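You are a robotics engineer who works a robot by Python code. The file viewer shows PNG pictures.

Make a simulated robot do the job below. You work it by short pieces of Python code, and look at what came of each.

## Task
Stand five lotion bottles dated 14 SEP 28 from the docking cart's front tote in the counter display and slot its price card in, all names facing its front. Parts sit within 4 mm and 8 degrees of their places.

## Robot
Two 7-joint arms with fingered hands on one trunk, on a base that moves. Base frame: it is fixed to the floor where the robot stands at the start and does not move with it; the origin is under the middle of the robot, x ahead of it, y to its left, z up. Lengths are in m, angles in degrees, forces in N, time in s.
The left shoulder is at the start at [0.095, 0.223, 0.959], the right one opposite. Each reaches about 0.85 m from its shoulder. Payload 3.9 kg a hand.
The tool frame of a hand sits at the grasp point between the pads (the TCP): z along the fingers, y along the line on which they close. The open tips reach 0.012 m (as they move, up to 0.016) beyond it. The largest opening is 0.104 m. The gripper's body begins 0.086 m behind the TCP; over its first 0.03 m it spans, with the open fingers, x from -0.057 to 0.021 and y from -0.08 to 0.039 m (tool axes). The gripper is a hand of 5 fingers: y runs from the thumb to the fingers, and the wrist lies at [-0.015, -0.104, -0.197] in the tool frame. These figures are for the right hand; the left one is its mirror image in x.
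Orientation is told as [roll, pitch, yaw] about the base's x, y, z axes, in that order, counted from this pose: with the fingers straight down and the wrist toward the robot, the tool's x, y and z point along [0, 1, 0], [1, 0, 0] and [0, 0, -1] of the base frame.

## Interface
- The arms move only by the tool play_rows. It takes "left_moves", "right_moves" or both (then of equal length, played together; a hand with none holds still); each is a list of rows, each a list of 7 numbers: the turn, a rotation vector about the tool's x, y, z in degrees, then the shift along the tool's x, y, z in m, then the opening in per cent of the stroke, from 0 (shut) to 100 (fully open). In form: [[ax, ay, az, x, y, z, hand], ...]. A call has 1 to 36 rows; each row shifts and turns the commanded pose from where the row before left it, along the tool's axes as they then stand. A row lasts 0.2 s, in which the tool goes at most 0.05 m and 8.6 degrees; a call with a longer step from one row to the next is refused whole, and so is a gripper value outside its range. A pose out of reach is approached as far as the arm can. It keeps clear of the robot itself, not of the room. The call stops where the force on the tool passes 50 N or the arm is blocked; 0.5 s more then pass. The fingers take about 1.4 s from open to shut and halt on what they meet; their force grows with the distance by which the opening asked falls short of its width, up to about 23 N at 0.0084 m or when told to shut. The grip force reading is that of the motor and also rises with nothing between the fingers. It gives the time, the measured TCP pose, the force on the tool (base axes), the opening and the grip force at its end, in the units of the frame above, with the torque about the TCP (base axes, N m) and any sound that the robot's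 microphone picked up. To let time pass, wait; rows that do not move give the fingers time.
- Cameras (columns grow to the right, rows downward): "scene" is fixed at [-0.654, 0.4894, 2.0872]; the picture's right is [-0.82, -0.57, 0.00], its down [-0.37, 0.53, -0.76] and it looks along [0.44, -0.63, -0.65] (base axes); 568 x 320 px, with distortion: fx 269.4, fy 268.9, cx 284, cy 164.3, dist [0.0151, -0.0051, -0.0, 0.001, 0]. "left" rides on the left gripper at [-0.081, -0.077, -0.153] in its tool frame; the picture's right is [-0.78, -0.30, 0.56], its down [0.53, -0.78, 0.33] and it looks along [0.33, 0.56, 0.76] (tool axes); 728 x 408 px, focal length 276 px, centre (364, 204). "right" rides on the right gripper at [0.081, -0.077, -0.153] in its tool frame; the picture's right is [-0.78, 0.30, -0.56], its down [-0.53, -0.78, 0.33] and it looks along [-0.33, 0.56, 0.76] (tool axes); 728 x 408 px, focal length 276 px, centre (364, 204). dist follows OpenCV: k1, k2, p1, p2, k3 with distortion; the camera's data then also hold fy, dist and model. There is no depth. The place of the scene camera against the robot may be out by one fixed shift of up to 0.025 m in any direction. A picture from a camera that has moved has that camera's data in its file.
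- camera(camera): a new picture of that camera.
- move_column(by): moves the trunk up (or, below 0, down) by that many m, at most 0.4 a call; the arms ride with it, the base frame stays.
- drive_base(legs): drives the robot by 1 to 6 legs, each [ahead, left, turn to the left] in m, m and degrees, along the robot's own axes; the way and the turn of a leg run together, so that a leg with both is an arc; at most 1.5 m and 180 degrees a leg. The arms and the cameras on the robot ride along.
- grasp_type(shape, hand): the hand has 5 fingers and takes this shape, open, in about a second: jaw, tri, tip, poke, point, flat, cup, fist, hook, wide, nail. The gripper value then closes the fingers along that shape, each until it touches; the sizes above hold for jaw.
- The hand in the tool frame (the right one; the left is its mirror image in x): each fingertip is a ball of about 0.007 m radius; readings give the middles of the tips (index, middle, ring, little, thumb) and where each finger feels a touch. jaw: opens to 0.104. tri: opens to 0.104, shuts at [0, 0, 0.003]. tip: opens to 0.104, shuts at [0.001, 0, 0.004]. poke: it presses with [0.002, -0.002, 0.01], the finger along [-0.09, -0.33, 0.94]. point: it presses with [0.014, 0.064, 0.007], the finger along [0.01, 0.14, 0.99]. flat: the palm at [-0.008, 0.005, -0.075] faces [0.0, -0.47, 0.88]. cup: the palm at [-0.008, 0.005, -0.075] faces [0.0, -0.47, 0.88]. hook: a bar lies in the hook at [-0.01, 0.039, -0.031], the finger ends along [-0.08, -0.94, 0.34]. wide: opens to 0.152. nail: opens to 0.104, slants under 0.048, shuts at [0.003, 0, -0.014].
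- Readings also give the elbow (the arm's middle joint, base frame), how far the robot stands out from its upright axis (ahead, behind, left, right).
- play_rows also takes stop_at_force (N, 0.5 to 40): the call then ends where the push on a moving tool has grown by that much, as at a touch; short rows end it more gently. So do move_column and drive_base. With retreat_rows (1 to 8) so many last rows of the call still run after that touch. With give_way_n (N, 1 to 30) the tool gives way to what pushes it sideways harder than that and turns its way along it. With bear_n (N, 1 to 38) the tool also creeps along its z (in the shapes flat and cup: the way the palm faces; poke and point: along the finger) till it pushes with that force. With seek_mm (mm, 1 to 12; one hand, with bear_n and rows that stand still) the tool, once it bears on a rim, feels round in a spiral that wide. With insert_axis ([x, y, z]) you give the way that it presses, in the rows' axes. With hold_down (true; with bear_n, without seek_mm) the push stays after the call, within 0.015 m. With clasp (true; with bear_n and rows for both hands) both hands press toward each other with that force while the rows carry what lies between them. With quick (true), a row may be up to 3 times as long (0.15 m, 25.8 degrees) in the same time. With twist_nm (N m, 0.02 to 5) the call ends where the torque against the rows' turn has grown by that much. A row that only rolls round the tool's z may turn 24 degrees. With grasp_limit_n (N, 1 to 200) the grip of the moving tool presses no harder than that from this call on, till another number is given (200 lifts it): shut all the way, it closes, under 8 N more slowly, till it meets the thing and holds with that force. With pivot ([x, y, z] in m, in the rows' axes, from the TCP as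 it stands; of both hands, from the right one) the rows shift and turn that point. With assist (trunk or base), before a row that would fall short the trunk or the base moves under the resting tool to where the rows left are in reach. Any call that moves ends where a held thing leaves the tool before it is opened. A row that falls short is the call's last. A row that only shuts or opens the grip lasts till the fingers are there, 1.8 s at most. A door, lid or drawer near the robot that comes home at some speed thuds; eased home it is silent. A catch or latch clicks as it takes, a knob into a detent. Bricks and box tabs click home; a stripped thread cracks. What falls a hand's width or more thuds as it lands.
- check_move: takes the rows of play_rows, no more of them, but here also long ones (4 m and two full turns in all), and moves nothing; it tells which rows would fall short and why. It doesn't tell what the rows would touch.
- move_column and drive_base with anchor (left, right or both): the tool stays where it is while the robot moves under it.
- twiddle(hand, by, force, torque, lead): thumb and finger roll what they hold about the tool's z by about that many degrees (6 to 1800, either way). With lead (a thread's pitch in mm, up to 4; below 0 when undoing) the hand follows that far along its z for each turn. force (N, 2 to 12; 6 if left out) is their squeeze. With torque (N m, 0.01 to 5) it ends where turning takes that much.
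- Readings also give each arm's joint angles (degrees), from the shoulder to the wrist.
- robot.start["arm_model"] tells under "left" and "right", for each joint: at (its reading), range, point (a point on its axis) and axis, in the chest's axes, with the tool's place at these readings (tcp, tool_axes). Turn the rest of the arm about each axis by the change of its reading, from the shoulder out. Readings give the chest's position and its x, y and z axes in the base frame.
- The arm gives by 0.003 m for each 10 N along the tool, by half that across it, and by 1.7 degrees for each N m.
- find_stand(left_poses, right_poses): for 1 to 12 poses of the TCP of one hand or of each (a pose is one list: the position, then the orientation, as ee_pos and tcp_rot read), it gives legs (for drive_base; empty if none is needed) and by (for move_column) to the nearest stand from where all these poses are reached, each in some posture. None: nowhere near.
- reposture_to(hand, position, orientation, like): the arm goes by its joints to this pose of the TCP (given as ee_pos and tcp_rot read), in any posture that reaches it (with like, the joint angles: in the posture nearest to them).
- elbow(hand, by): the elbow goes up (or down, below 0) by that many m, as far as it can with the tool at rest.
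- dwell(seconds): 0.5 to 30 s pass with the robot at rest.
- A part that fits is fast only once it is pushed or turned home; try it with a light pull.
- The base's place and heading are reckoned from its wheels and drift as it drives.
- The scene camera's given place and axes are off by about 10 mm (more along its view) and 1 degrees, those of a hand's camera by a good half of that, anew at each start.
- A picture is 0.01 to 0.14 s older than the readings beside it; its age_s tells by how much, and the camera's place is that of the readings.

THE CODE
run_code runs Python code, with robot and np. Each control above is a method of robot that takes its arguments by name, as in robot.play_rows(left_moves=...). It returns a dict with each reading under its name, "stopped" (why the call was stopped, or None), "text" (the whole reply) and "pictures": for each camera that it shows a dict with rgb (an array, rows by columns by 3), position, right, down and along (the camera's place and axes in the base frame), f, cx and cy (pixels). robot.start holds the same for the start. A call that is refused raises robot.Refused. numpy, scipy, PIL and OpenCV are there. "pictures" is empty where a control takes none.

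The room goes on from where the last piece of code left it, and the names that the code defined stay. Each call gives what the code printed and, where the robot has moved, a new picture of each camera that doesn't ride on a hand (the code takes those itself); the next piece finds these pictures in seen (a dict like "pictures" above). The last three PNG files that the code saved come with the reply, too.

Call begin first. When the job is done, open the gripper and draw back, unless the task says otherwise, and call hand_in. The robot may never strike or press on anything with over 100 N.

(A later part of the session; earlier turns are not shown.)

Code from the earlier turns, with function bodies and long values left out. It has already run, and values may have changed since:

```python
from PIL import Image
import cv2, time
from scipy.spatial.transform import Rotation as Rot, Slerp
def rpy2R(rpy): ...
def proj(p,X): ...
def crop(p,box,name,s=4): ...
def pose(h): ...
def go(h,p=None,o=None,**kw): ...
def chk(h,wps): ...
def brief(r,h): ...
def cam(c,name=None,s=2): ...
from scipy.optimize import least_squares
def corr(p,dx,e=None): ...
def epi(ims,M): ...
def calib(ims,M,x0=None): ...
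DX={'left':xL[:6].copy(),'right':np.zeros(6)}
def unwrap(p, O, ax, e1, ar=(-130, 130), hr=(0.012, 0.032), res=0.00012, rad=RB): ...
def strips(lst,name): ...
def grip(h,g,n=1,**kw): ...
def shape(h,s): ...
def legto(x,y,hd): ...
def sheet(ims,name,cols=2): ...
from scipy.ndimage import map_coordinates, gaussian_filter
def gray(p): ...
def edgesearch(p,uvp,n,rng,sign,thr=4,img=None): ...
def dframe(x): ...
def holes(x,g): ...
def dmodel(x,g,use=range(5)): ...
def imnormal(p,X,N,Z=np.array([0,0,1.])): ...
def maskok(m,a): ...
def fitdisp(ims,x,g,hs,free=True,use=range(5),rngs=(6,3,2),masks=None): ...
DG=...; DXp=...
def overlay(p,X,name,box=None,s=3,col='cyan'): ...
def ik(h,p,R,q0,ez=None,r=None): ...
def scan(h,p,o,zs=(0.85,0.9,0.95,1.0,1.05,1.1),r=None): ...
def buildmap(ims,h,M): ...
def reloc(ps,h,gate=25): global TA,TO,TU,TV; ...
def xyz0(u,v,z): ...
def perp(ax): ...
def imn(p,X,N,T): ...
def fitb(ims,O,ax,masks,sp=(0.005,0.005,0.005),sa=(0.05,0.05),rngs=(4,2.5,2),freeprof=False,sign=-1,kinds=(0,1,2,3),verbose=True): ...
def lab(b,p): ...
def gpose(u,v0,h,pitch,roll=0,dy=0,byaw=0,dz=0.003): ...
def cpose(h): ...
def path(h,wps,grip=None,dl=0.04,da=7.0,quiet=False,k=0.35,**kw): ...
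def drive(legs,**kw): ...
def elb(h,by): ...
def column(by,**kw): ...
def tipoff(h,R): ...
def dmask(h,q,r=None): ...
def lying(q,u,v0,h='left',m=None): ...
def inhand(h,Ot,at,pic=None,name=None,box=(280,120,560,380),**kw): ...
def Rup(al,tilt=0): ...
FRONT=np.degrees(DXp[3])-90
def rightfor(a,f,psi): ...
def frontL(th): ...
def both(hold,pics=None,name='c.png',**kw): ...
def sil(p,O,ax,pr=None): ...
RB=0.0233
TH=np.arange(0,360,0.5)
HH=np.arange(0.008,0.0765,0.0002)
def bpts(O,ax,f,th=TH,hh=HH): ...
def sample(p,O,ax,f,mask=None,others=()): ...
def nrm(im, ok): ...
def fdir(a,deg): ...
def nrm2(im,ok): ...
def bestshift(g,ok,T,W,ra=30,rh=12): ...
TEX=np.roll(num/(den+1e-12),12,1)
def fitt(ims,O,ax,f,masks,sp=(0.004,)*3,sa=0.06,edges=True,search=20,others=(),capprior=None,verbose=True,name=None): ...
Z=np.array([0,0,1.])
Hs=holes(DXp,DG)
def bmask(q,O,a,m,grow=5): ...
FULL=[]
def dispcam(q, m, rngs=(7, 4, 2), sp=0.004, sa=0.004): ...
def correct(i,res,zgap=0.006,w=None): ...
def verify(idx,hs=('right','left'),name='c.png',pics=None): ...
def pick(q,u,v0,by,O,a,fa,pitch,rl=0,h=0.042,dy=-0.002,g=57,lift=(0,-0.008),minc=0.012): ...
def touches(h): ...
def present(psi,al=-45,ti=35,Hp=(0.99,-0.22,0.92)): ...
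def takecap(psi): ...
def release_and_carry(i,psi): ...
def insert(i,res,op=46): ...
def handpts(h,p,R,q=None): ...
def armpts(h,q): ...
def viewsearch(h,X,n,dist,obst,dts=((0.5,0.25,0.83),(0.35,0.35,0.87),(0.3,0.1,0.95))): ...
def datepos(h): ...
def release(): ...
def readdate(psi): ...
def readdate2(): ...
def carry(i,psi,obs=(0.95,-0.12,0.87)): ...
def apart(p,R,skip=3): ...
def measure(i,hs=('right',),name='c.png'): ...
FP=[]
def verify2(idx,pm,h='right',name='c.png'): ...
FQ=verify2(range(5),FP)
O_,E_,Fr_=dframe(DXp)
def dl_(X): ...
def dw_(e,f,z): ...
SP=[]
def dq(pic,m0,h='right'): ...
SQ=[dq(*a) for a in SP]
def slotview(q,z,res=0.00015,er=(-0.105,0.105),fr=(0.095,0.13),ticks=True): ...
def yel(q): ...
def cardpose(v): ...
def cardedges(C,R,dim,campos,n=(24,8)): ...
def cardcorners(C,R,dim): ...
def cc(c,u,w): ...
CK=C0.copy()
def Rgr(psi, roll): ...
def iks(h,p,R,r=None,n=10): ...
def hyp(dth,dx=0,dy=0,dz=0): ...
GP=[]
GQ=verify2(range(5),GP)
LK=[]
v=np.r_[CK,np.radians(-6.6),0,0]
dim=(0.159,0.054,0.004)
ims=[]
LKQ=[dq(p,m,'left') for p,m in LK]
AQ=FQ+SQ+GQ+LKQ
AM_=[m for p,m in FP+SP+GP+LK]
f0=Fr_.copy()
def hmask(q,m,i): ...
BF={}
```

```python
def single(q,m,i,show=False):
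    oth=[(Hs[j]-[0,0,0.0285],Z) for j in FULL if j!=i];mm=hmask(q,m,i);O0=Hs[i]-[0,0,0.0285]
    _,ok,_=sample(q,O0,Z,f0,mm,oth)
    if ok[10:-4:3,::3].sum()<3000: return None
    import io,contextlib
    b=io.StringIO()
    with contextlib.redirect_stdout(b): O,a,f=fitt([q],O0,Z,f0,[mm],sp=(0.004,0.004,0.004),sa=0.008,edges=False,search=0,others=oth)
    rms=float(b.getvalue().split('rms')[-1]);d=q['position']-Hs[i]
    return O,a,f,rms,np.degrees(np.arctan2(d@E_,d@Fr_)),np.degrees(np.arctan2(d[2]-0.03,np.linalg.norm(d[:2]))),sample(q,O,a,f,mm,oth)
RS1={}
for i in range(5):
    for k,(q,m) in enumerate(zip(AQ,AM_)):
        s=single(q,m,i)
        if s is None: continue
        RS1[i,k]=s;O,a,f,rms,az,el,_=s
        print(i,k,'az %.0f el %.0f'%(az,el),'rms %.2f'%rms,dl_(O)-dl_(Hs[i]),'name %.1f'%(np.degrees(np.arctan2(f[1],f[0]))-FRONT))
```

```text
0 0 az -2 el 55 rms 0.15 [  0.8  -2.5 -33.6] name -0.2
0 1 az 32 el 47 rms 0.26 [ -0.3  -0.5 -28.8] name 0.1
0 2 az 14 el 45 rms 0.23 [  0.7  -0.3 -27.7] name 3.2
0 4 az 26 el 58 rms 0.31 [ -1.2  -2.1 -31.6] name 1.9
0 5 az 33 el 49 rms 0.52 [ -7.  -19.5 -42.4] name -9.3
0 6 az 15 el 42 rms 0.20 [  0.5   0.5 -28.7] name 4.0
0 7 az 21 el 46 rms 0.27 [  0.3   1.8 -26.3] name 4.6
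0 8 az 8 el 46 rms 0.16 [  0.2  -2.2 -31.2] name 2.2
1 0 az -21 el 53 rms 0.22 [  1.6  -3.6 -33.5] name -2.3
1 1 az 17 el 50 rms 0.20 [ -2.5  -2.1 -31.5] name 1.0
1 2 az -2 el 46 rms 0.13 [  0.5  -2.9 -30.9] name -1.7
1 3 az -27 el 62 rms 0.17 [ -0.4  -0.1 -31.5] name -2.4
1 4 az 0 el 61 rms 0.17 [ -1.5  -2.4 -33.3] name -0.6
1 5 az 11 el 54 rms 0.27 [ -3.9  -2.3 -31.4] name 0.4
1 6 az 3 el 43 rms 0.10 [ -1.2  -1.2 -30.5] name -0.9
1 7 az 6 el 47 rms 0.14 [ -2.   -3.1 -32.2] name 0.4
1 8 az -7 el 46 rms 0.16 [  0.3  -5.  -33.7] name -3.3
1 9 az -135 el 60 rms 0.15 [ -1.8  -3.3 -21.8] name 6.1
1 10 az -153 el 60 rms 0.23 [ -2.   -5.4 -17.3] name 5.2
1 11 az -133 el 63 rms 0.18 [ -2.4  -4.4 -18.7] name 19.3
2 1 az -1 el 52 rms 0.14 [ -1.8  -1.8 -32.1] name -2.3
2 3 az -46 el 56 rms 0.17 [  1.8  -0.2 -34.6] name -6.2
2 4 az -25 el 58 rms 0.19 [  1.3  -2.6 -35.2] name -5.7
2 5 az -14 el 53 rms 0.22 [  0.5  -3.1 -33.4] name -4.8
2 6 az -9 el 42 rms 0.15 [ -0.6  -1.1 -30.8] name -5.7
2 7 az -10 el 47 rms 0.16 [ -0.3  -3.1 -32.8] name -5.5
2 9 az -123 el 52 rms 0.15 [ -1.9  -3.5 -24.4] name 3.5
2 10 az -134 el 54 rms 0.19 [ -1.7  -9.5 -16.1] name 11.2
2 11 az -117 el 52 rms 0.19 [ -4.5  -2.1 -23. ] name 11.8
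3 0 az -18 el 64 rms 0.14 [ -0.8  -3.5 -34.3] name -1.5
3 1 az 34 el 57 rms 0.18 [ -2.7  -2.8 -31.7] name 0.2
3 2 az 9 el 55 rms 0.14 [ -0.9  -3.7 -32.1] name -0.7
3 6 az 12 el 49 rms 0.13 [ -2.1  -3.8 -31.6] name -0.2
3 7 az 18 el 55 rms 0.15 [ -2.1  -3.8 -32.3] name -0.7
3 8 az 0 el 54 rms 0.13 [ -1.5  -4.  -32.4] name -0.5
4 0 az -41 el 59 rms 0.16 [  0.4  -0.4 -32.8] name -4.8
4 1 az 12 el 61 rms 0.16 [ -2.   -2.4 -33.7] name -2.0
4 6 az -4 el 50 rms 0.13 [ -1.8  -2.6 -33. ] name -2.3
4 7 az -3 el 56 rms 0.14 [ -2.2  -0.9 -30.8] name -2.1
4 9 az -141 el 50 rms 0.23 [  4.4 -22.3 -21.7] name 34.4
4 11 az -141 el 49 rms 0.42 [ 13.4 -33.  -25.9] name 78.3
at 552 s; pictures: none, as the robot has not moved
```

```python
def yimg(q):
    if 'y' not in q:
        a=(q['rgb'].astype(float)/255)**2.2;q['y']=gaussian_filter(np.clip(a[...,0]-a[...,2],0,1),0.4)
    return q['y']
def csil(C,R,dim,campos,n=(30,10)):
    L,H,T=dim;c=np.array([T/2,L/2,H/2]);cl=R.T@(campos-(C-R[:,2]*H/2));X=[];Tn=[];No=[];K=[]
    for ax in (1,2):
        o=[i for i in range(3) if i!=ax]
        for s0 in (-1,1):
            for s1 in (-1,1):
                if (s0*cl[o[0]]>c[o[0]])!=(s1*cl[o[1]]>c[o[1]]):
                    for t in np.linspace(-0.9,0.9,n[ax-1]):
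                        x=np.zeros(3);x[ax]=t;x[o[0]]=s0;x[o[1]]=s1;X.append(x);Tn.append(np.eye(3)[ax]);nn=np.zeros(3);nn[o[0]]=s0;nn[o[1]]=s1;No.append(nn);K.append((ax,s1 if ax==1 else s1))
    return np.array(X),np.array(Tn),np.array(No),np.array(K)
def cX(x,C,R,dim):
    L,H,T=dim;return C-R[:,2]*H/2+(x*[T/2,L/2,H/2])@R.T
def fitcard(qs,ms,C,R,dim,sp=0.005,sa=0.03,sd=(1e-5,1e-5,1e-5),rngs=(10,5,2.5,2),zmin=None,name='c.png',keep=None):
    v=np.zeros(9)
    def un(v): return C+v[:3],R@Rot.from_rotvec(v[3:6]).as_matrix(),np.array(dim)+v[6:]
    for rng_ in rngs:
        ob=[]
        for q,m in zip(qs,ms):
            c,r,d=un(v);x,T,N,K=csil(c,r,d,q['position']);X=cX(x,c,r,d);a=proj(q,X);t=proj(q,X+1e-4*T@r.T)-a;o=proj(q,X+1e-4*N@r.T)-a
            n=np.c_[t[:,1],-t[:,0]];n/=np.linalg.norm(n,axis=1,keepdims=True);n*=np.sign((n*o).sum(1))[:,None]
            e,ok=edgesearch(q,a,n,rng_,[-1]*len(a),thr=0.012,img=yimg(q));ok&=maskok(m,a)
            if keep is not None: ok&=keep(x,X)
            ob.append((q,x,e,n,ok))
        def f(v):
            r=[]
            for q,x,e,n,ok in ob:
                d=((proj(q,cX(x,*un(v)))-e)*n).sum(1)[ok]/0.4;r.append(np.sign(d)*np.sqrt(2*np.log1p(d*d/2))*0.5 if rng_<6 else d*0.1)
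            return np.r_[np.concatenate(r),v[:3]/sp,v[3:6]/sa,v[6:]/np.array(sd)]
        s=least_squares(f,v,x_scale=0.001);v=s.x
    cov=np.linalg.inv(s.jac.T@s.jac)
    print('  card dv mm',np.round(v[:3]*1e3,1),'deg',np.round(np.degrees(v[3:6]),2),'dim',np.round(un(v)[2]*1e3,1),'n',[int(o[4].sum()) for o in ob],'rms %.2f'%np.sqrt(np.mean(s.fun**2)),'sd',np.round(np.sqrt(np.diag(cov))[:3]*1e3,1),np.round(np.degrees(np.sqrt(np.diag(cov))[3:6]),1))
    if name:
        out=[]
        for q,x,e,n,ok in ob:
            X=cX(x,*un(v));c=proj(q,X).mean(0).astype(int);overlay(q,X[ok],name,(c[0]-150,c[1]-90,c[0]+150,c[1]+90),4);out.append(np.array(Image.open(name)))
        Image.fromarray(np.vstack(out)).save(name)
    return un(v)
LKr=[corr(p,DX['left']) for p,m in LK]
C,R=cardpose(np.r_[CK+[0.006,-0.003,0.002],np.radians(-6.6),0,0])
keep=lambda x,X:~((x[:,2]<-0.5)&(np.abs(x[:,1])<0.7))
Cc,Rc,dc=fitcard(LKr,[m for p,m in LK],C,R,(0.159,0.054,0.004),sd=(0.003,0.003,0.001),keep=keep)
print(Cc,Rc)
for q,(p,m) in zip(LKr,LK): c,r_,_=fitcard([q],[m],Cc,Rc,dc,keep=keep,name=None,sa=0.01)
```

```text
card dv mm [-2.7 -5.2 -3.2] deg [ 0.81  0.71 -0.11] dim [160.1  54.5   2.8] n [58, 57, 30] rms 0.49 sd [0.4 0.4 1.2] [0.5 0.6 0.2]
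[ 1.2418 -0.0901  0.7408] [[ 0.9931  0.1169  0.0107]
 [-0.1167  0.993  -0.0155]
 [-0.0125  0.0142  0.9998]]
  card dv mm [ 0.3  0.  -0.2] deg [-0.16 -0.02 -0.1 ] dim [160.1  54.5   2.8] n [58] rms 0.19 sd [0.4 0.4 1.1] [0.5 0.3 0.2]
  card dv mm [-0.2  0.7  1.1] deg [-0.14  0.03 -0.06] dim [160.1  54.5   2.8] n [56] rms 0.19 sd [0.3 0.6 1.1] [0.5 0.3 0.2]
  card dv mm [-1.2  0.   0.3] deg [-0.24  0.13 -0.07] dim [160.1  54.5   2.8] n [34] rms 0.17 sd [1.5 0.4 4. ] [0.4 0.4 0.3]
at 552 s; pictures: none, as the robot has not moved
```

```python
pg=np.array([1.2412,-0.090,0.7335])
go('left',pg+[0,0,0.035],(0,0,-6.75),dl=0.01,grip=28,quiet=True)
r=go('left',pg,(0,0,-6.75),dl=0.005,stop_at_force=3)
print(r['left_fingertips'])
pl=cam('left');q=corr(pl,DX['left']);m=dmask('left',q)
C1,R1,_=fitcard([q],[m],Cc,Rc,dc,keep=keep,sa=0.005,sp=0.002)
p,R=pose('left');print('card in tool',R.T@(C1-p),R.T@R1)
Image.fromarray(cam('right')['rgb']).save('a.png')
```

```text
left t 555.3 pos [1.2406, -0.0901, 0.736] rot [-0.2, 0.0, -6.7] F [0.6, -0.1, -0.5] T [-0.01, 0.02, 0.0] w 0.0305 gf 0.2 elb [0.8374, -0.0544, 0.9734] J [111.3, 63.3, -101.6, 75.4, 94.8, -45.7, -1.5]
[[-0.009, 0.0207, 0.004], [0.0088, 0.0221, 0.0039], [0.0249, -0.0067, -0.0547], [0.0371, -0.0076, -0.0617], [-0.0002, -0.0232, 0.0023]]
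  card dv mm [-1.2  1.1  0.4] deg [-0.1   0.14 -0.07] dim [160.1  54.5   2.8] n [28] rms 0.28 sd [0.8 0.2 1.6] [0.3 0.2 0.2]
card in tool [ 0.0011 -0.0001 -0.0052] [[-0.0012  0.9999 -0.016 ]
 [ 0.9999  0.0015  0.015 ]
 [ 0.015  -0.016  -0.9998]]
at 555 s; pictures: scene, c.png, a.png
```

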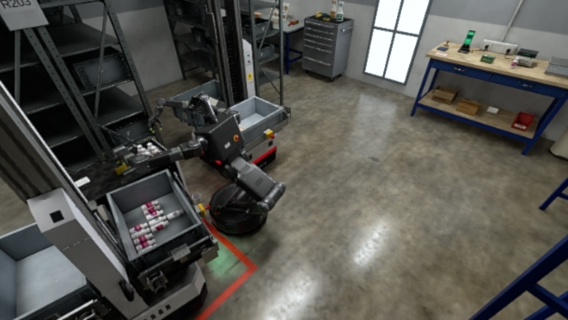

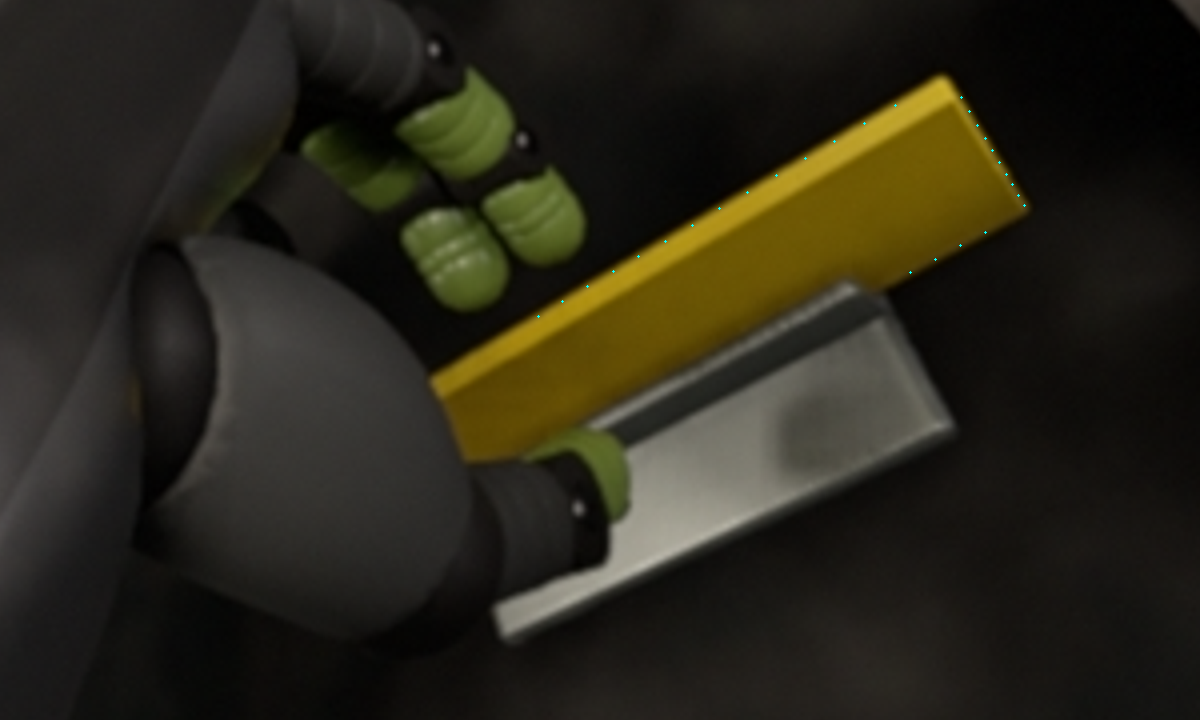

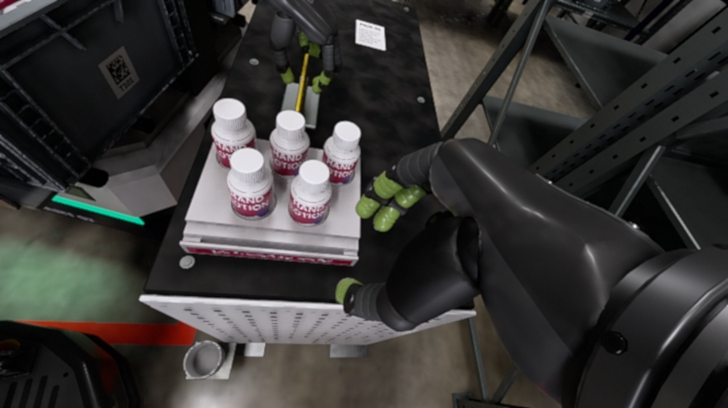

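```python
r=go('left',pg-[0.0006,0,0.002],(0,0,-6.75),dl=0.002,stop_at_force=3)
r=grip('left',12);brief(r,'left')
r=grip('left',0,grasp_limit_n=15);r=grip('left',0,n=3);brief(r,'left');print(r['left_fingertips'])
pl=cam('left');q=corr(pl,DX['left']);m=dmask('left',q)
C1,R1,_=fitcard([q],[m],Cc,Rc,dc,keep=keep,sa=0.02,sp=0.002)
p,R=pose('left');print('card in tool',R.T@(C1-p),R.T@R1)
```

```text
left t 556.1 pos [1.2399, -0.0891, 0.7326] rot [-0.2, 0.0, -6.7] F [-0.1, -0.4, 0.3] T [0.01, -0.02, -0.05] w 0.0305 gf 0.1 elb [0.8335, -0.0553, 0.9703] J [111.0, 63.6, -101.6, 75.8, 94.6, -45.3, -1.2]
left t 557.5 pos [1.2401, -0.0894, 0.7326] rot [-0.2, 0.0, -6.7] F [-0.4, -0.1, -0.2] T [0.0, 0.02, 0.01] w 0.0137 gf 0.1 elb [0.8335, -0.0553, 0.9703] J [111.0, 63.6, -101.6, 75.8, 94.6, -45.3, -1.2]
   >> left_mean force: [-0.05, -0.09, -0.02]
   >> right_mean force: [-0.09, -0.13, -0.03]
left t 559.6 pos [1.2402, -0.0895, 0.7327] rot [-0.1, -0.1, -6.7] F [-0.2, 0.6, -0.3] T [0.0, -0.01, -0.03] w 0.0001 gf 14.8 elb [0.8335, -0.0553, 0.9703] J [110.9, 63.6, -101.6, 75.8, 94.6, -45.3, -1.3]
   >> left_mean force: [0.64, -0.1, 0.14]
   >> left_touch: [[-0.0077, 0.0025, 0.0044], [0.0098, 0.0031, 0.004], -, -, [0.0014, -0.0014, 0.0031]]
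   >> right_mean force: [0.25, 0.27, -0.03]
[[-0.0082, 0.0059, 0.0044], [0.01, 0.0055, 0.0035], [0.0248, -0.0061, -0.0634], [0.0366, -0.0075, -0.0693], [0.0008, -0.0067, 0.0027]]
  card dv mm [-0.1  1.1  0.4] deg [-0.81  0.57  0.07] dim [160.1  54.5   2.8] n [25] rms 0.22 sd [0.7 0.3 1.6] [0.5 0.5 0.4]
card in tool [ 0.0006  0.0014 -0.0085] [[ 0.0013  1.     -0.0018]
 [ 0.9997 -0.0013  0.0241]
 [ 0.0241 -0.0018 -0.9997]]
at 560 s; pictures: scene, c.png
```

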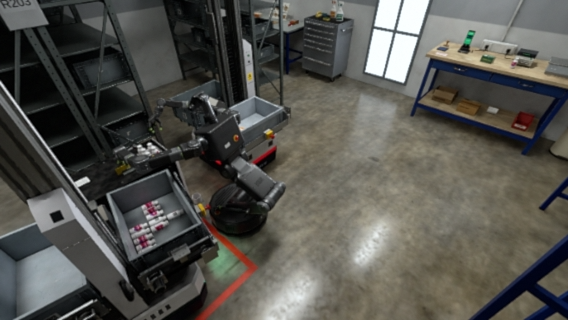

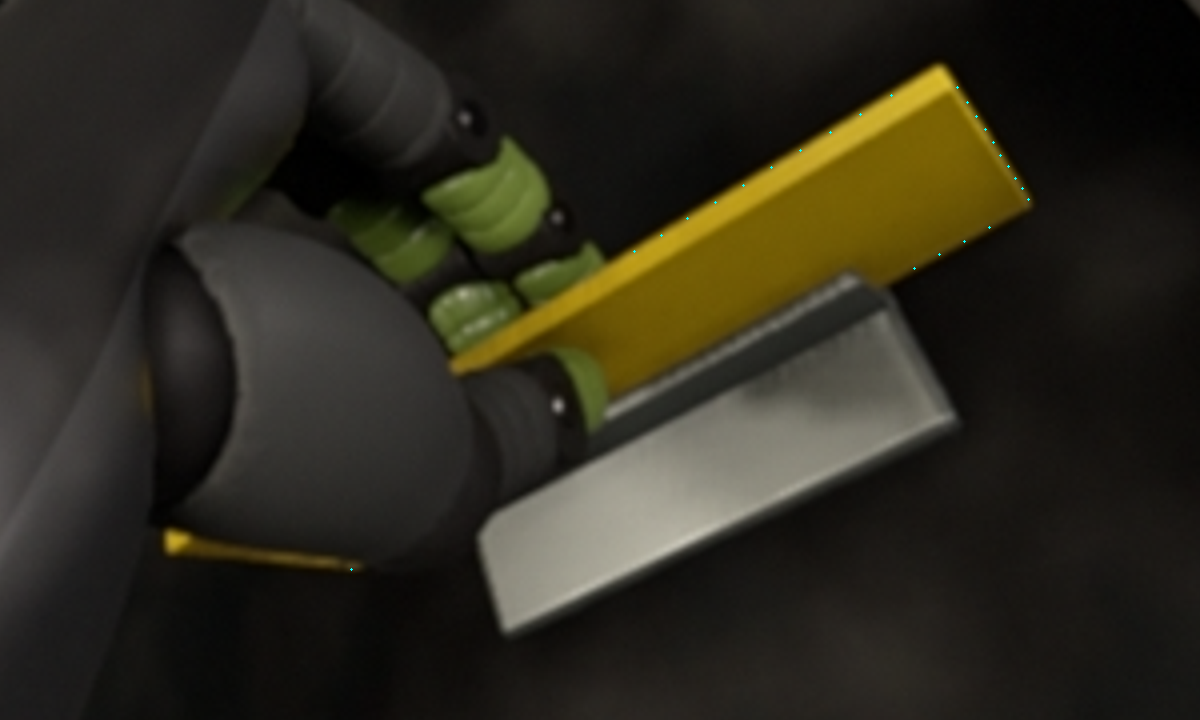

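```python
p,R=cpose('left')
r=go('left',p+[0,0,0.035],None,dl=0.004,stop_at_force=5)
pl=cam('left');crop(pl,(250,150,600,408),'a.png',3)
```

```text
left t 562.0 pos [1.2415, -0.0905, 0.7669] rot [-0.2, 0.0, -6.7] F [-0.3, 0.2, 0.0] T [-0.01, 0.0, -0.02] w 0.0 gf 15.0 elb [0.8347, -0.0541, 0.9786] J [113.9, 63.7, -99.6, 76.0, 94.5, -50.1, -0.9]
   >> left_touch: [[-0.0083, 0.0025, 0.0039], [0.0095, 0.0008, 0.0032], -, -, [0.001, -0.0022, 0.0034]]
at 562 s; pictures: scene, a.png
```

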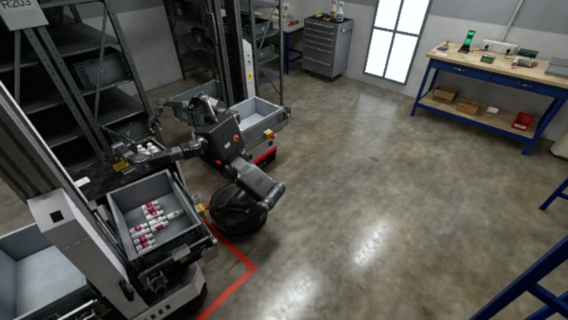

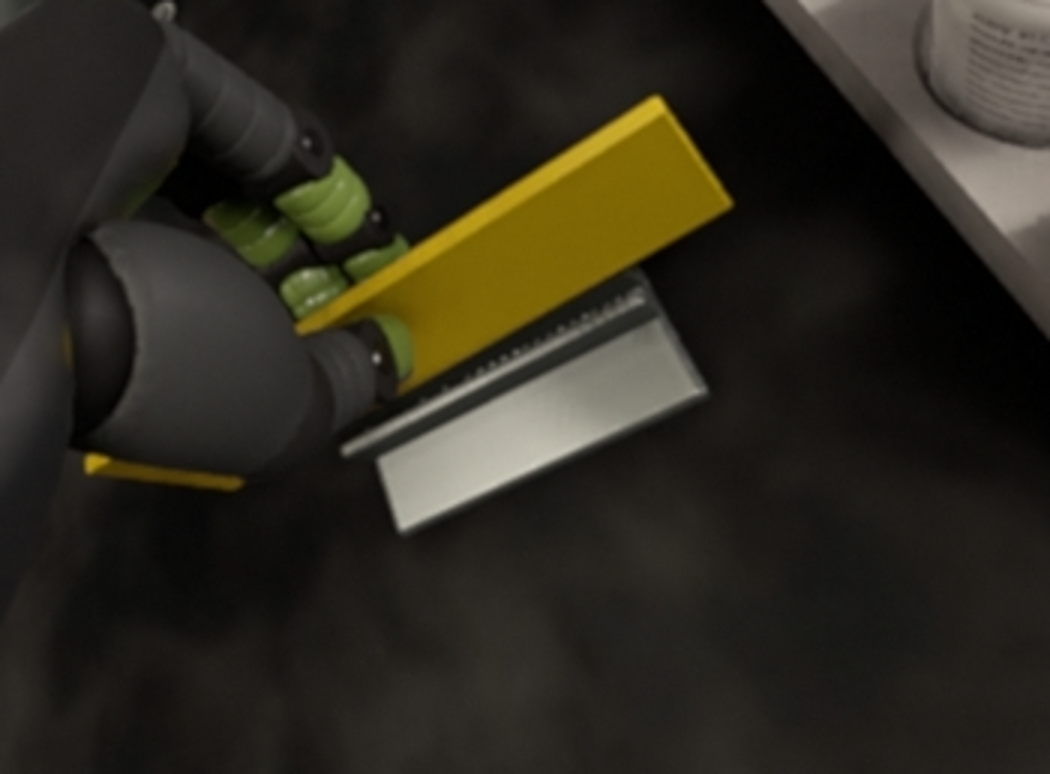

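```python
p,R=cpose('left');go('left',(p[0],p[1],0.875),None,dl=0.015)
Rins=rpy2R((0,0,FRONT));pins=dw_(0,0.1158,0.02)
obst=handpts('left',pins,Rins)+handpts('left',pins+[0,0,0.14],Rins)+handpts('left',pins+[0,0,0.07],Rins)+[(dw_(e,f,-0.03),0.03) for e in np.arange(-0.14,0.25,0.04) for f in np.arange(0,0.18,0.04)]+[(dw_(e,0.116,z),0.02) for e in (-0.07,0,0.07) for z in (0,0.05,0.1,0.14)]
for el,az,dist in [(35,0,0.27),(45,0,0.27),(30,0,0.30)]:
    n=np.cos(np.radians(el))*(Fr_*np.cos(np.radians(az))+E_*np.sin(np.radians(az)))+np.sin(np.radians(el))*Z
    print(el,az,dist);vs=viewsearch('right',dw_(0,0.116,-0.005),n,dist,obst,dts=((0.115,0.33,0.94),(0.15,0.45,0.88),(0.05,0.55,0.83)))
```

```text
left t 564.0 pos [1.2425, -0.0908, 0.876] rot [-0.1, 0.0, -6.7] F [0.5, -0.8, 0.2] T [0.01, 0.0, 0.02] w 0.0002 gf 14.8 elb [0.8378, -0.0592, 1.0122] J [122.8, 61.3, -94.4, 72.0, 95.7, -64.4, -2.0]
   >> left_touch: [[-0.008, 0.0012, 0.0041], [0.0103, 0.0006, 0.0043], -, -, [0.0012, -0.0026, 0.003]]
35 0 0.27
26 c0.021 [ 1.2811 -0.4618  0.7457] [  2. -21.  77.] [ 88.  18. -69.  66. 103. -47. -40.] (0.05, 0.55, 0.83)
30 c0.022 [ 1.2646 -0.4762  0.7226] [ 19. -17.  60.] [ 86.  22. -71.  70. 103. -44. -21.] (0.05, 0.55, 0.83)
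34 c0.044 [ 1.2962 -0.4683  0.754 ] [  6. -26.  67.] [ 86.  22. -69.  71.  99. -38. -30.] (0.15, 0.45, 0.88)
35 c0.020 [ 1.2399 -0.4857  0.705 ] [34. -9. 45.] [ 84.  26. -75.  76. 102. -41.   1.] (0.05, 0.55, 0.83)
36 c0.036 [ 1.2972 -0.4525  0.7726] [  7. -34.  67.] [ 81.  20. -62.  70. 103. -36. -38.] (0.115, 0.33, 0.94)
37 c0.032 [ 1.2797 -0.4859  0.7263] [ 22. -19.  49.] [ 86.  26. -74.  75.  95. -35.  -5.] (0.15, 0.45, 0.88)
45 0 0.27
27 c0.030 [ 1.2653 -0.4718  0.7429] [15. -8. 61.] [ 93.  18. -74.  67.  96. -53. -11.] (0.05, 0.55, 0.83)
28 c0.031 [ 1.2966 -0.4603  0.7701] [  3. -16.  67.] [ 95.  18. -75.  68.  94. -45. -19.] (0.15, 0.45, 0.88)
32 c0.023 [ 1.2985 -0.4415  0.7858] [  5. -24.  67.] [ 91.  17. -71.  68.  97. -40. -25.] (0.115, 0.33, 0.94)
34 c0.040 [ 1.2789 -0.4821  0.7464] [ 17. -10.  49.] [ 90.  22. -73.  74.  84. -47.   6.] (0.15, 0.45, 0.88)
35 c0.028 [ 1.2403 -0.4843  0.7276] [27. -1. 46.] [ 92.  23. -80.  75.  96. -49.  12.] (0.05, 0.55, 0.83)
36 c0.050 [ 1.289  -0.4653  0.7611] [ 19. -18.  48.] [ 92.  23. -77.  75.  89. -36.   5.] (0.115, 0.33, 0.94)
30 0 0.3
31 c0.041 [ 1.2777 -0.4905  0.7517] [  3. -26.  77.] [ 84.  24. -64.  71. 107. -46. -45.] (0.05, 0.55, 0.83)
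33 c0.046 [ 1.2614 -0.5028  0.7272] [ 21. -22.  60.] [ 81.  27. -67.  74. 107. -43. -26.] (0.05, 0.55, 0.83)
34 c0.061 [ 1.2936 -0.4831  0.7802] [  8. -39.  66.] [ 76.  24. -55.  74. 107. -38. -45.] (0.115, 0.33, 0.94)
35 c0.065 [ 1.293  -0.4972  0.7604] [  7. -31.  66.] [ 81.  26. -63.  75. 104. -37. -37.] (0.15, 0.45, 0.88)
38 c0.046 [ 1.2368 -0.5107  0.7086] [ 37. -13.  45.] [ 80.  31. -71.  78. 107. -39.  -6.] (0.05, 0.55, 0.83)
39 c0.057 [ 1.2772 -0.5124  0.731 ] [ 24. -24.  48.] [ 81.  30. -69.  79. 101. -33. -14.] (0.15, 0.45, 0.88)
at 564 s; pictures: scene
```

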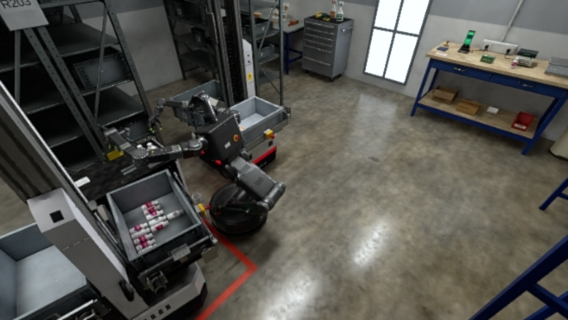

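```python
go('right',(1.29,-0.49,0.83),(12,-15,66),dl=0.02,da=5)
r=go('right',(1.296,-0.478,0.765),(7,-27,67),dl=0.015,da=4,stop_at_force=5)
EP=cam('right');EM=dmask('right',corr(EP,DX['right']))
chk('left',[((1.225,-0.20,0.875),(0,0,-50)),((1.207,-0.355,0.875),(0,0,FRONT)),((1.207,-0.355,0.73),(0,0,FRONT))])
Image.fromarray(EP['rgb']).resize((1456,816),Image.BICUBIC).save('a.png')
```

```text
right t 565.3 pos [1.2894, -0.4915, 0.8301] rot [12.0, -15.2, 66.1] F [-0.4, 0.6, 0.1] T [-0.01, -0.01, 0.0] w 0.0438 gf 0.1 elb [1.0675, -0.8667, 0.9364] J [100.1, 21.4, -72.3, 66.8, 106.1, -54.9, -20.8]
   >> left_touch: [[-0.0094, 0.001, 0.0026], [0.0107, 0.0013, 0.0037], -, -, [0.0015, -0.0021, 0.003]]
right t 568.5 pos [1.2951, -0.4795, 0.7648] rot [7.2, -26.9, 66.9] F [0.7, -0.4, -0.6] T [-0.02, -0.02, -0.02] w 0.0438 gf 0.1 elb [1.0477, -0.8827, 0.8672] J [86.8, 23.9, -68.3, 72.4, 102.9, -39.3, -31.6]
   >> left_touch: [[-0.0096, 0.001, 0.0035], [0.0111, 0.0015, 0.0046], -, -, [0.0008, -0.0036, 0.003]]
every row is in reach
left fingertips at the last pose, as now bent (base frame): [[1.196, -0.357, 0.726], [1.215, -0.36, 0.725], [1.231, -0.351, 0.795], [1.243, -0.353, 0.8], [1.207, -0.345, 0.726]]
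at 569 s; pictures: scene, a.png
```

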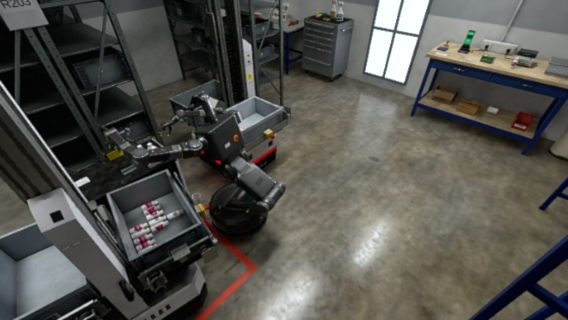

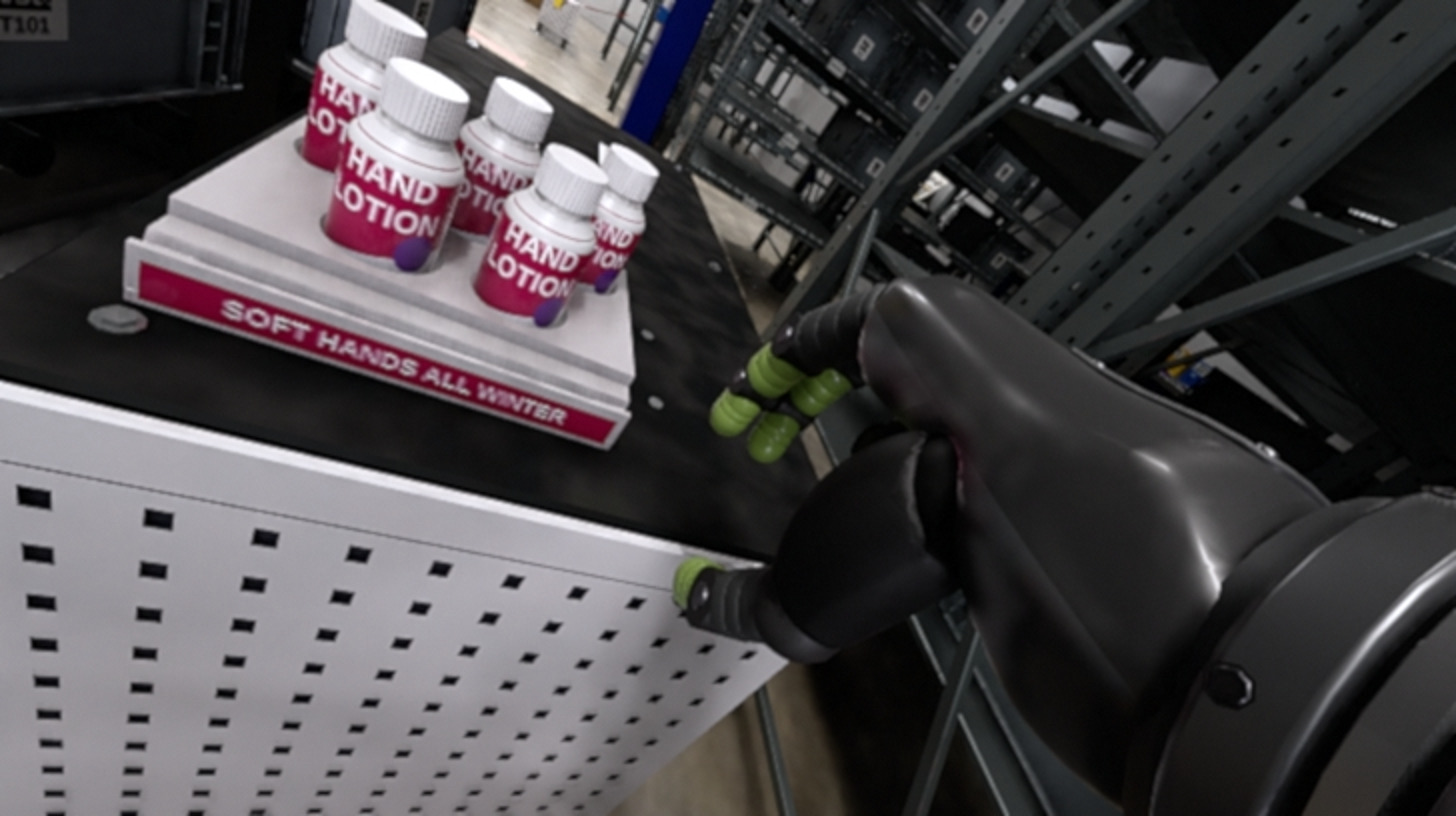

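```python
r=path('left',[((1.225,-0.20,0.875),(0,0,-50)),((1.208,-0.356,0.875),(0,0,FRONT))],dl=0.015,da=4)
p,R=pose('left');print('apart',min(np.linalg.norm(a-b)-r1-r2 for a,r1 in handpts('left',p-[0,0,0.08],R) for b,r2 in handpts('right',*pose('right'))))
pl=cam('left');pr=cam('right');Image.fromarray(np.vstack([pl['rgb'],pr['rgb']])).resize((1092,1224),Image.BICUBIC).save('a.png')
```

```text
left t 574.1 pos [1.2091, -0.3547, 0.8754] rot [-0.3, -0.2, -96.7] F [-0.2, -0.2, 0.1] T [0.01, 0.0, -0.03] w 0.0004 gf 15.3 elb [0.9558, -0.1511, 1.0054] J [116.4, 36.0, -84.5, 66.0, 127.4, -90.0, -67.9]
   >> left_touch: [[-0.0093, 0.0007, 0.0032], [0.0111, 0.0011, 0.004], -, -, [0.0012, -0.0028, 0.0029]]
apart 0.058202687614803995
at 574 s; pictures: scene, a.png
```

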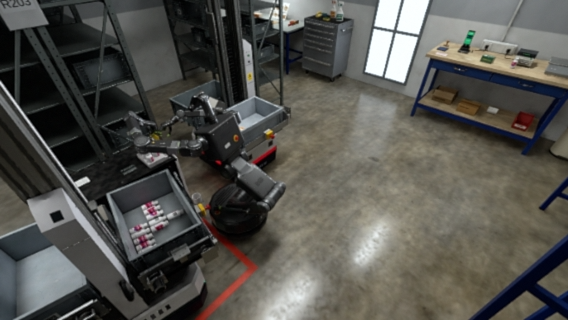

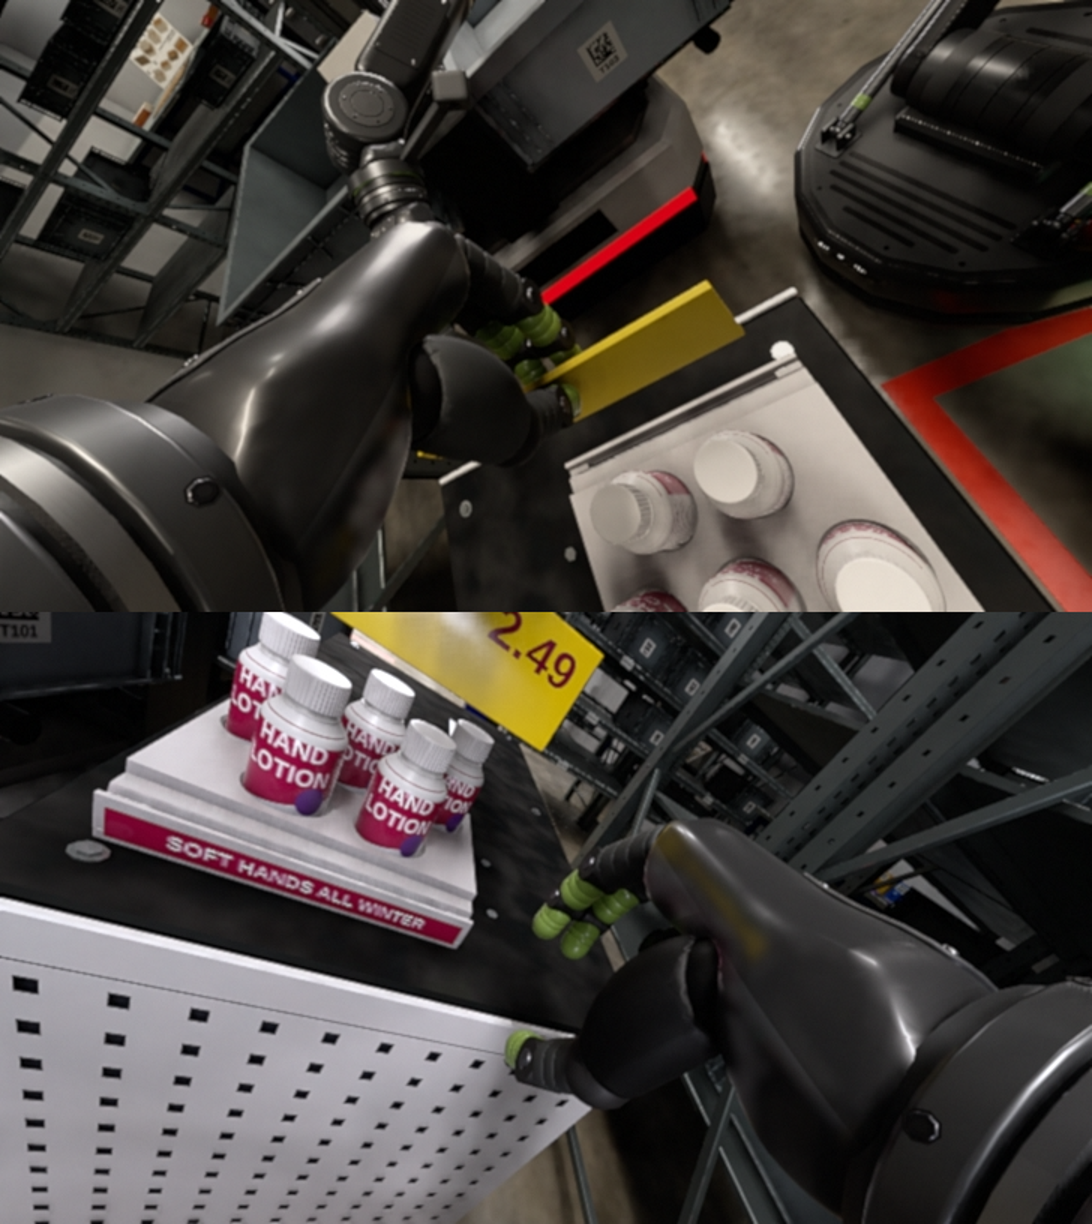

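```python
go('left',(1.208,-0.357,0.82),None,dl=0.01,quiet=True)
r=go('left',(1.208,-0.357,0.778),None,dl=0.005,stop_at_force=3)
pl=cam('left');pr=cam('right')
crop(pl,(270,140,620,408),'a.png',4);crop(pr,(20,0,370,240),'b.png',4)
```

```text
left t 577.9 pos [1.2085, -0.3551, 0.7763] rot [0.1, 0.2, -96.7] F [0.5, 0.5, 0.2] T [0.02, 0.0, 0.02] w 0.0004 gf 14.9 elb [0.9515, -0.1407, 0.9636] J [107.2, 38.2, -87.2, 70.5, 123.9, -80.5, -72.7]
   >> left_touch: [[-0.0094, 0.0004, 0.003], [0.0098, 0.0016, 0.0039], -, -, [0.0003, -0.0036, 0.0029]]
at 578 s; pictures: scene, a.png, b.png
```

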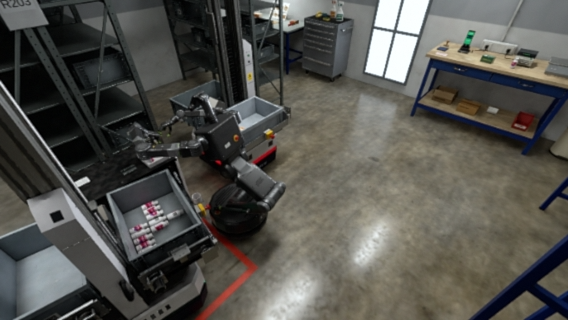

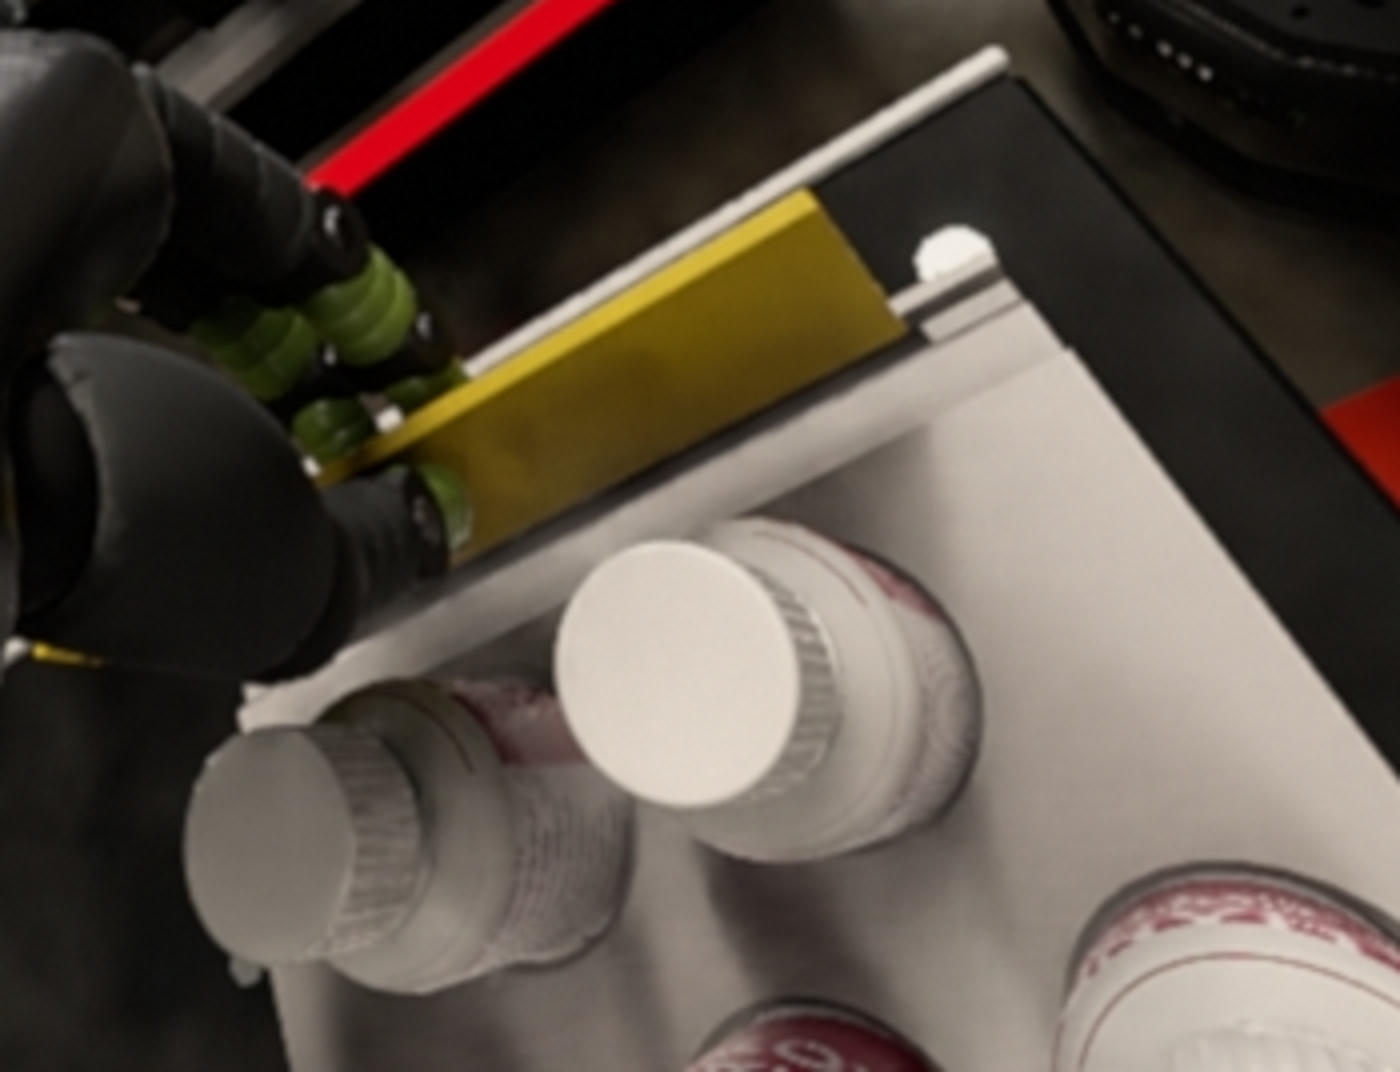

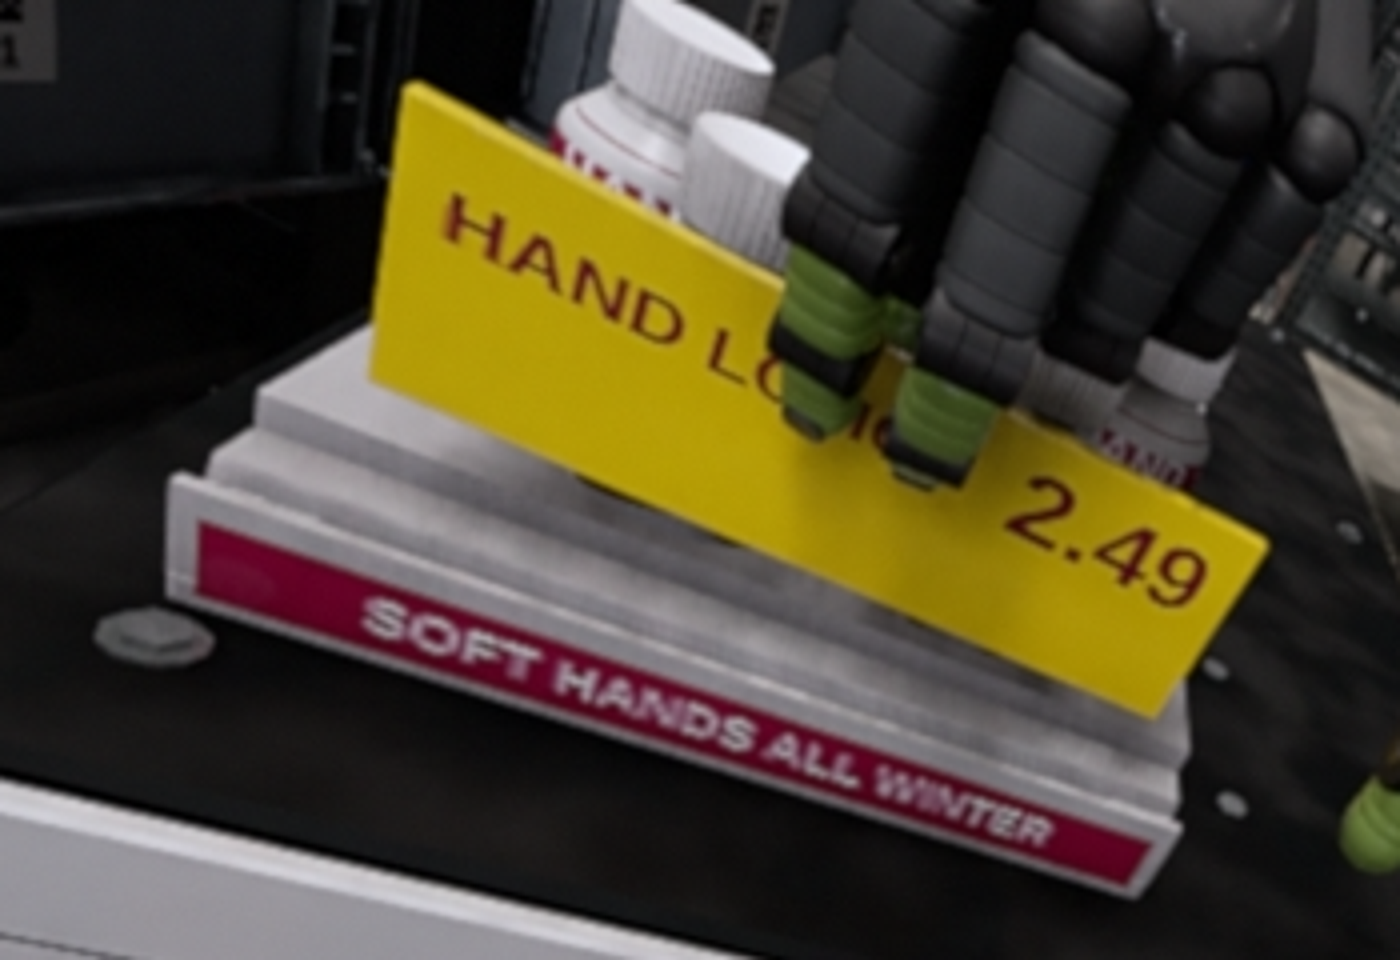

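```python
HW=0.0984;ZL=-0.008;FO=0.1240;ZB=-0.0336
def segs(h):
    L=[]
    def add(a,b,N,sg,n): 
        t=np.linspace(0.06,0.94,n)[:,None];L.append((np.array(a)+t*(np.array(b)-np.array(a)),np.tile(np.array(b)-np.array(a),(n,1)),np.tile(N,(n,1)),[sg]*n))
    for k in (-1,1):
        add((k*HW,-0.034,0),(k*HW,0.096,0),(k,0,0),-1,26)
        add((k*HW,0.102,ZL),(k*HW,0.111,ZL),(k,0,0),-1,4)
    if h=='right':
        for k in (-1,1): add((k*HW,FO,ZB+0.002),(k*HW,FO,ZL-0.001),(k,0,0),-1,12)
        add((-HW,FO,ZB),(HW,FO,ZB),(0,0,-1),-1,30)
        add((-HW,0.098,0),(HW,0.098,0),(0,1,0),-1,30)
        add((-HW,FO,ZL),(HW,FO,ZL),(0,1,0),-1,30)
    else:
        add((-HW,FO,ZL),(HW,FO,ZL),(0,1,0),-1,50)
        add((-HW,0.1112,ZL),(HW,0.1112,ZL),(0,1,0),-1,50)
        add((-HW,-0.0343,0),(HW,-0.0343,0),(0,-1,0),-1,30)
    B=np.array([E_,Fr_,Z]);return O_+np.vstack([l[0] for l in L])@B,np.vstack([l[1] for l in L])@B,np.vstack([l[2] for l in L])@B,np.concatenate([l[3] for l in L])
def slotcam(h,q,m,v0=None,rngs=(6,3,2,1.5),name=None,sp=0.005,sa=0.003):
    X,T,N,sg=segs(h);v=np.zeros(6) if v0 is None else np.array(v0)
    a_=q['rgb'].astype(float);ym=((a_[...,0]+a_[...,1])/2-a_[...,2]>0.35*a_[...,0]+10).astype(np.uint8);m=m&(255-255*cv2.dilate(ym,np.ones((7,7),np.uint8)))
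    for rng_ in rngs:
        qq=corr(q,np.zeros(6),v);a=proj(qq,X);t=proj(qq,X+1e-3*T)-a;o=proj(qq,X+1e-4*N)-a
        n=np.c_[t[:,1],-t[:,0]];n/=np.linalg.norm(n,axis=1,keepdims=True);n*=np.sign((n*o).sum(1))[:,None]
        e,ok=edgesearch(q,a,n,rng_,sg,thr=5);ok&=maskok(m,a)
        def f(v):
            d=((proj(corr(q,np.zeros(6),v),X)-e)*n).sum(1)[ok]/0.4
            return np.r_[np.sign(d)*np.sqrt(2*np.log1p(d*d/2))*0.5,v[:3]/sp,v[3:]/sa]
        s=least_squares(f,v,x_scale=0.001);v=s.x
    print('  slotcam',h,'mm',np.round(v[:3]*1e3,1),'deg',np.round(np.degrees(v[3:]),2),'n',ok.sum(),'rms %.2f'%np.sqrt(np.mean(s.fun**2)))
    qq=corr(q,np.zeros(6),v)
    if name: overlay(qq,X[ok],name,(20,0,370,240) if h=='right' else (290,150,640,408),4)
    return qq,v
def allmask(h,q,v0):
    m=dmask(h,q);qq=corr(q,np.zeros(6),v0)
    for j in FULL: m=bmask(qq,Hs[j]-[0,0,0.0285],Z,m,grow=3)
    return m
qr=corr(pr,DX['right']);ql=corr(pl,DX['left']);vr=np.array([-0.001,0.004,-0.003,0,0,0]);vl=np.array([-0.002,0.004,-0.002,0,0,0])
qr2,vr=slotcam('right',qr,allmask('right',qr,vr),vr,name='b.png');ql2,vl=slotcam('left',ql,allmask('left',ql,vl),vl,name='a.png')
```

```text
slotcam right mm [-0.8  4.2 -3.2] deg [-0.05 -0.19  0.14] n 105 rms 0.27
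  slotcam left mm [-1.1  5.8 -2.1] deg [0.05 0.03 0.25] n 67 rms 0.31
at 578 s; pictures: b.png, a.png
```

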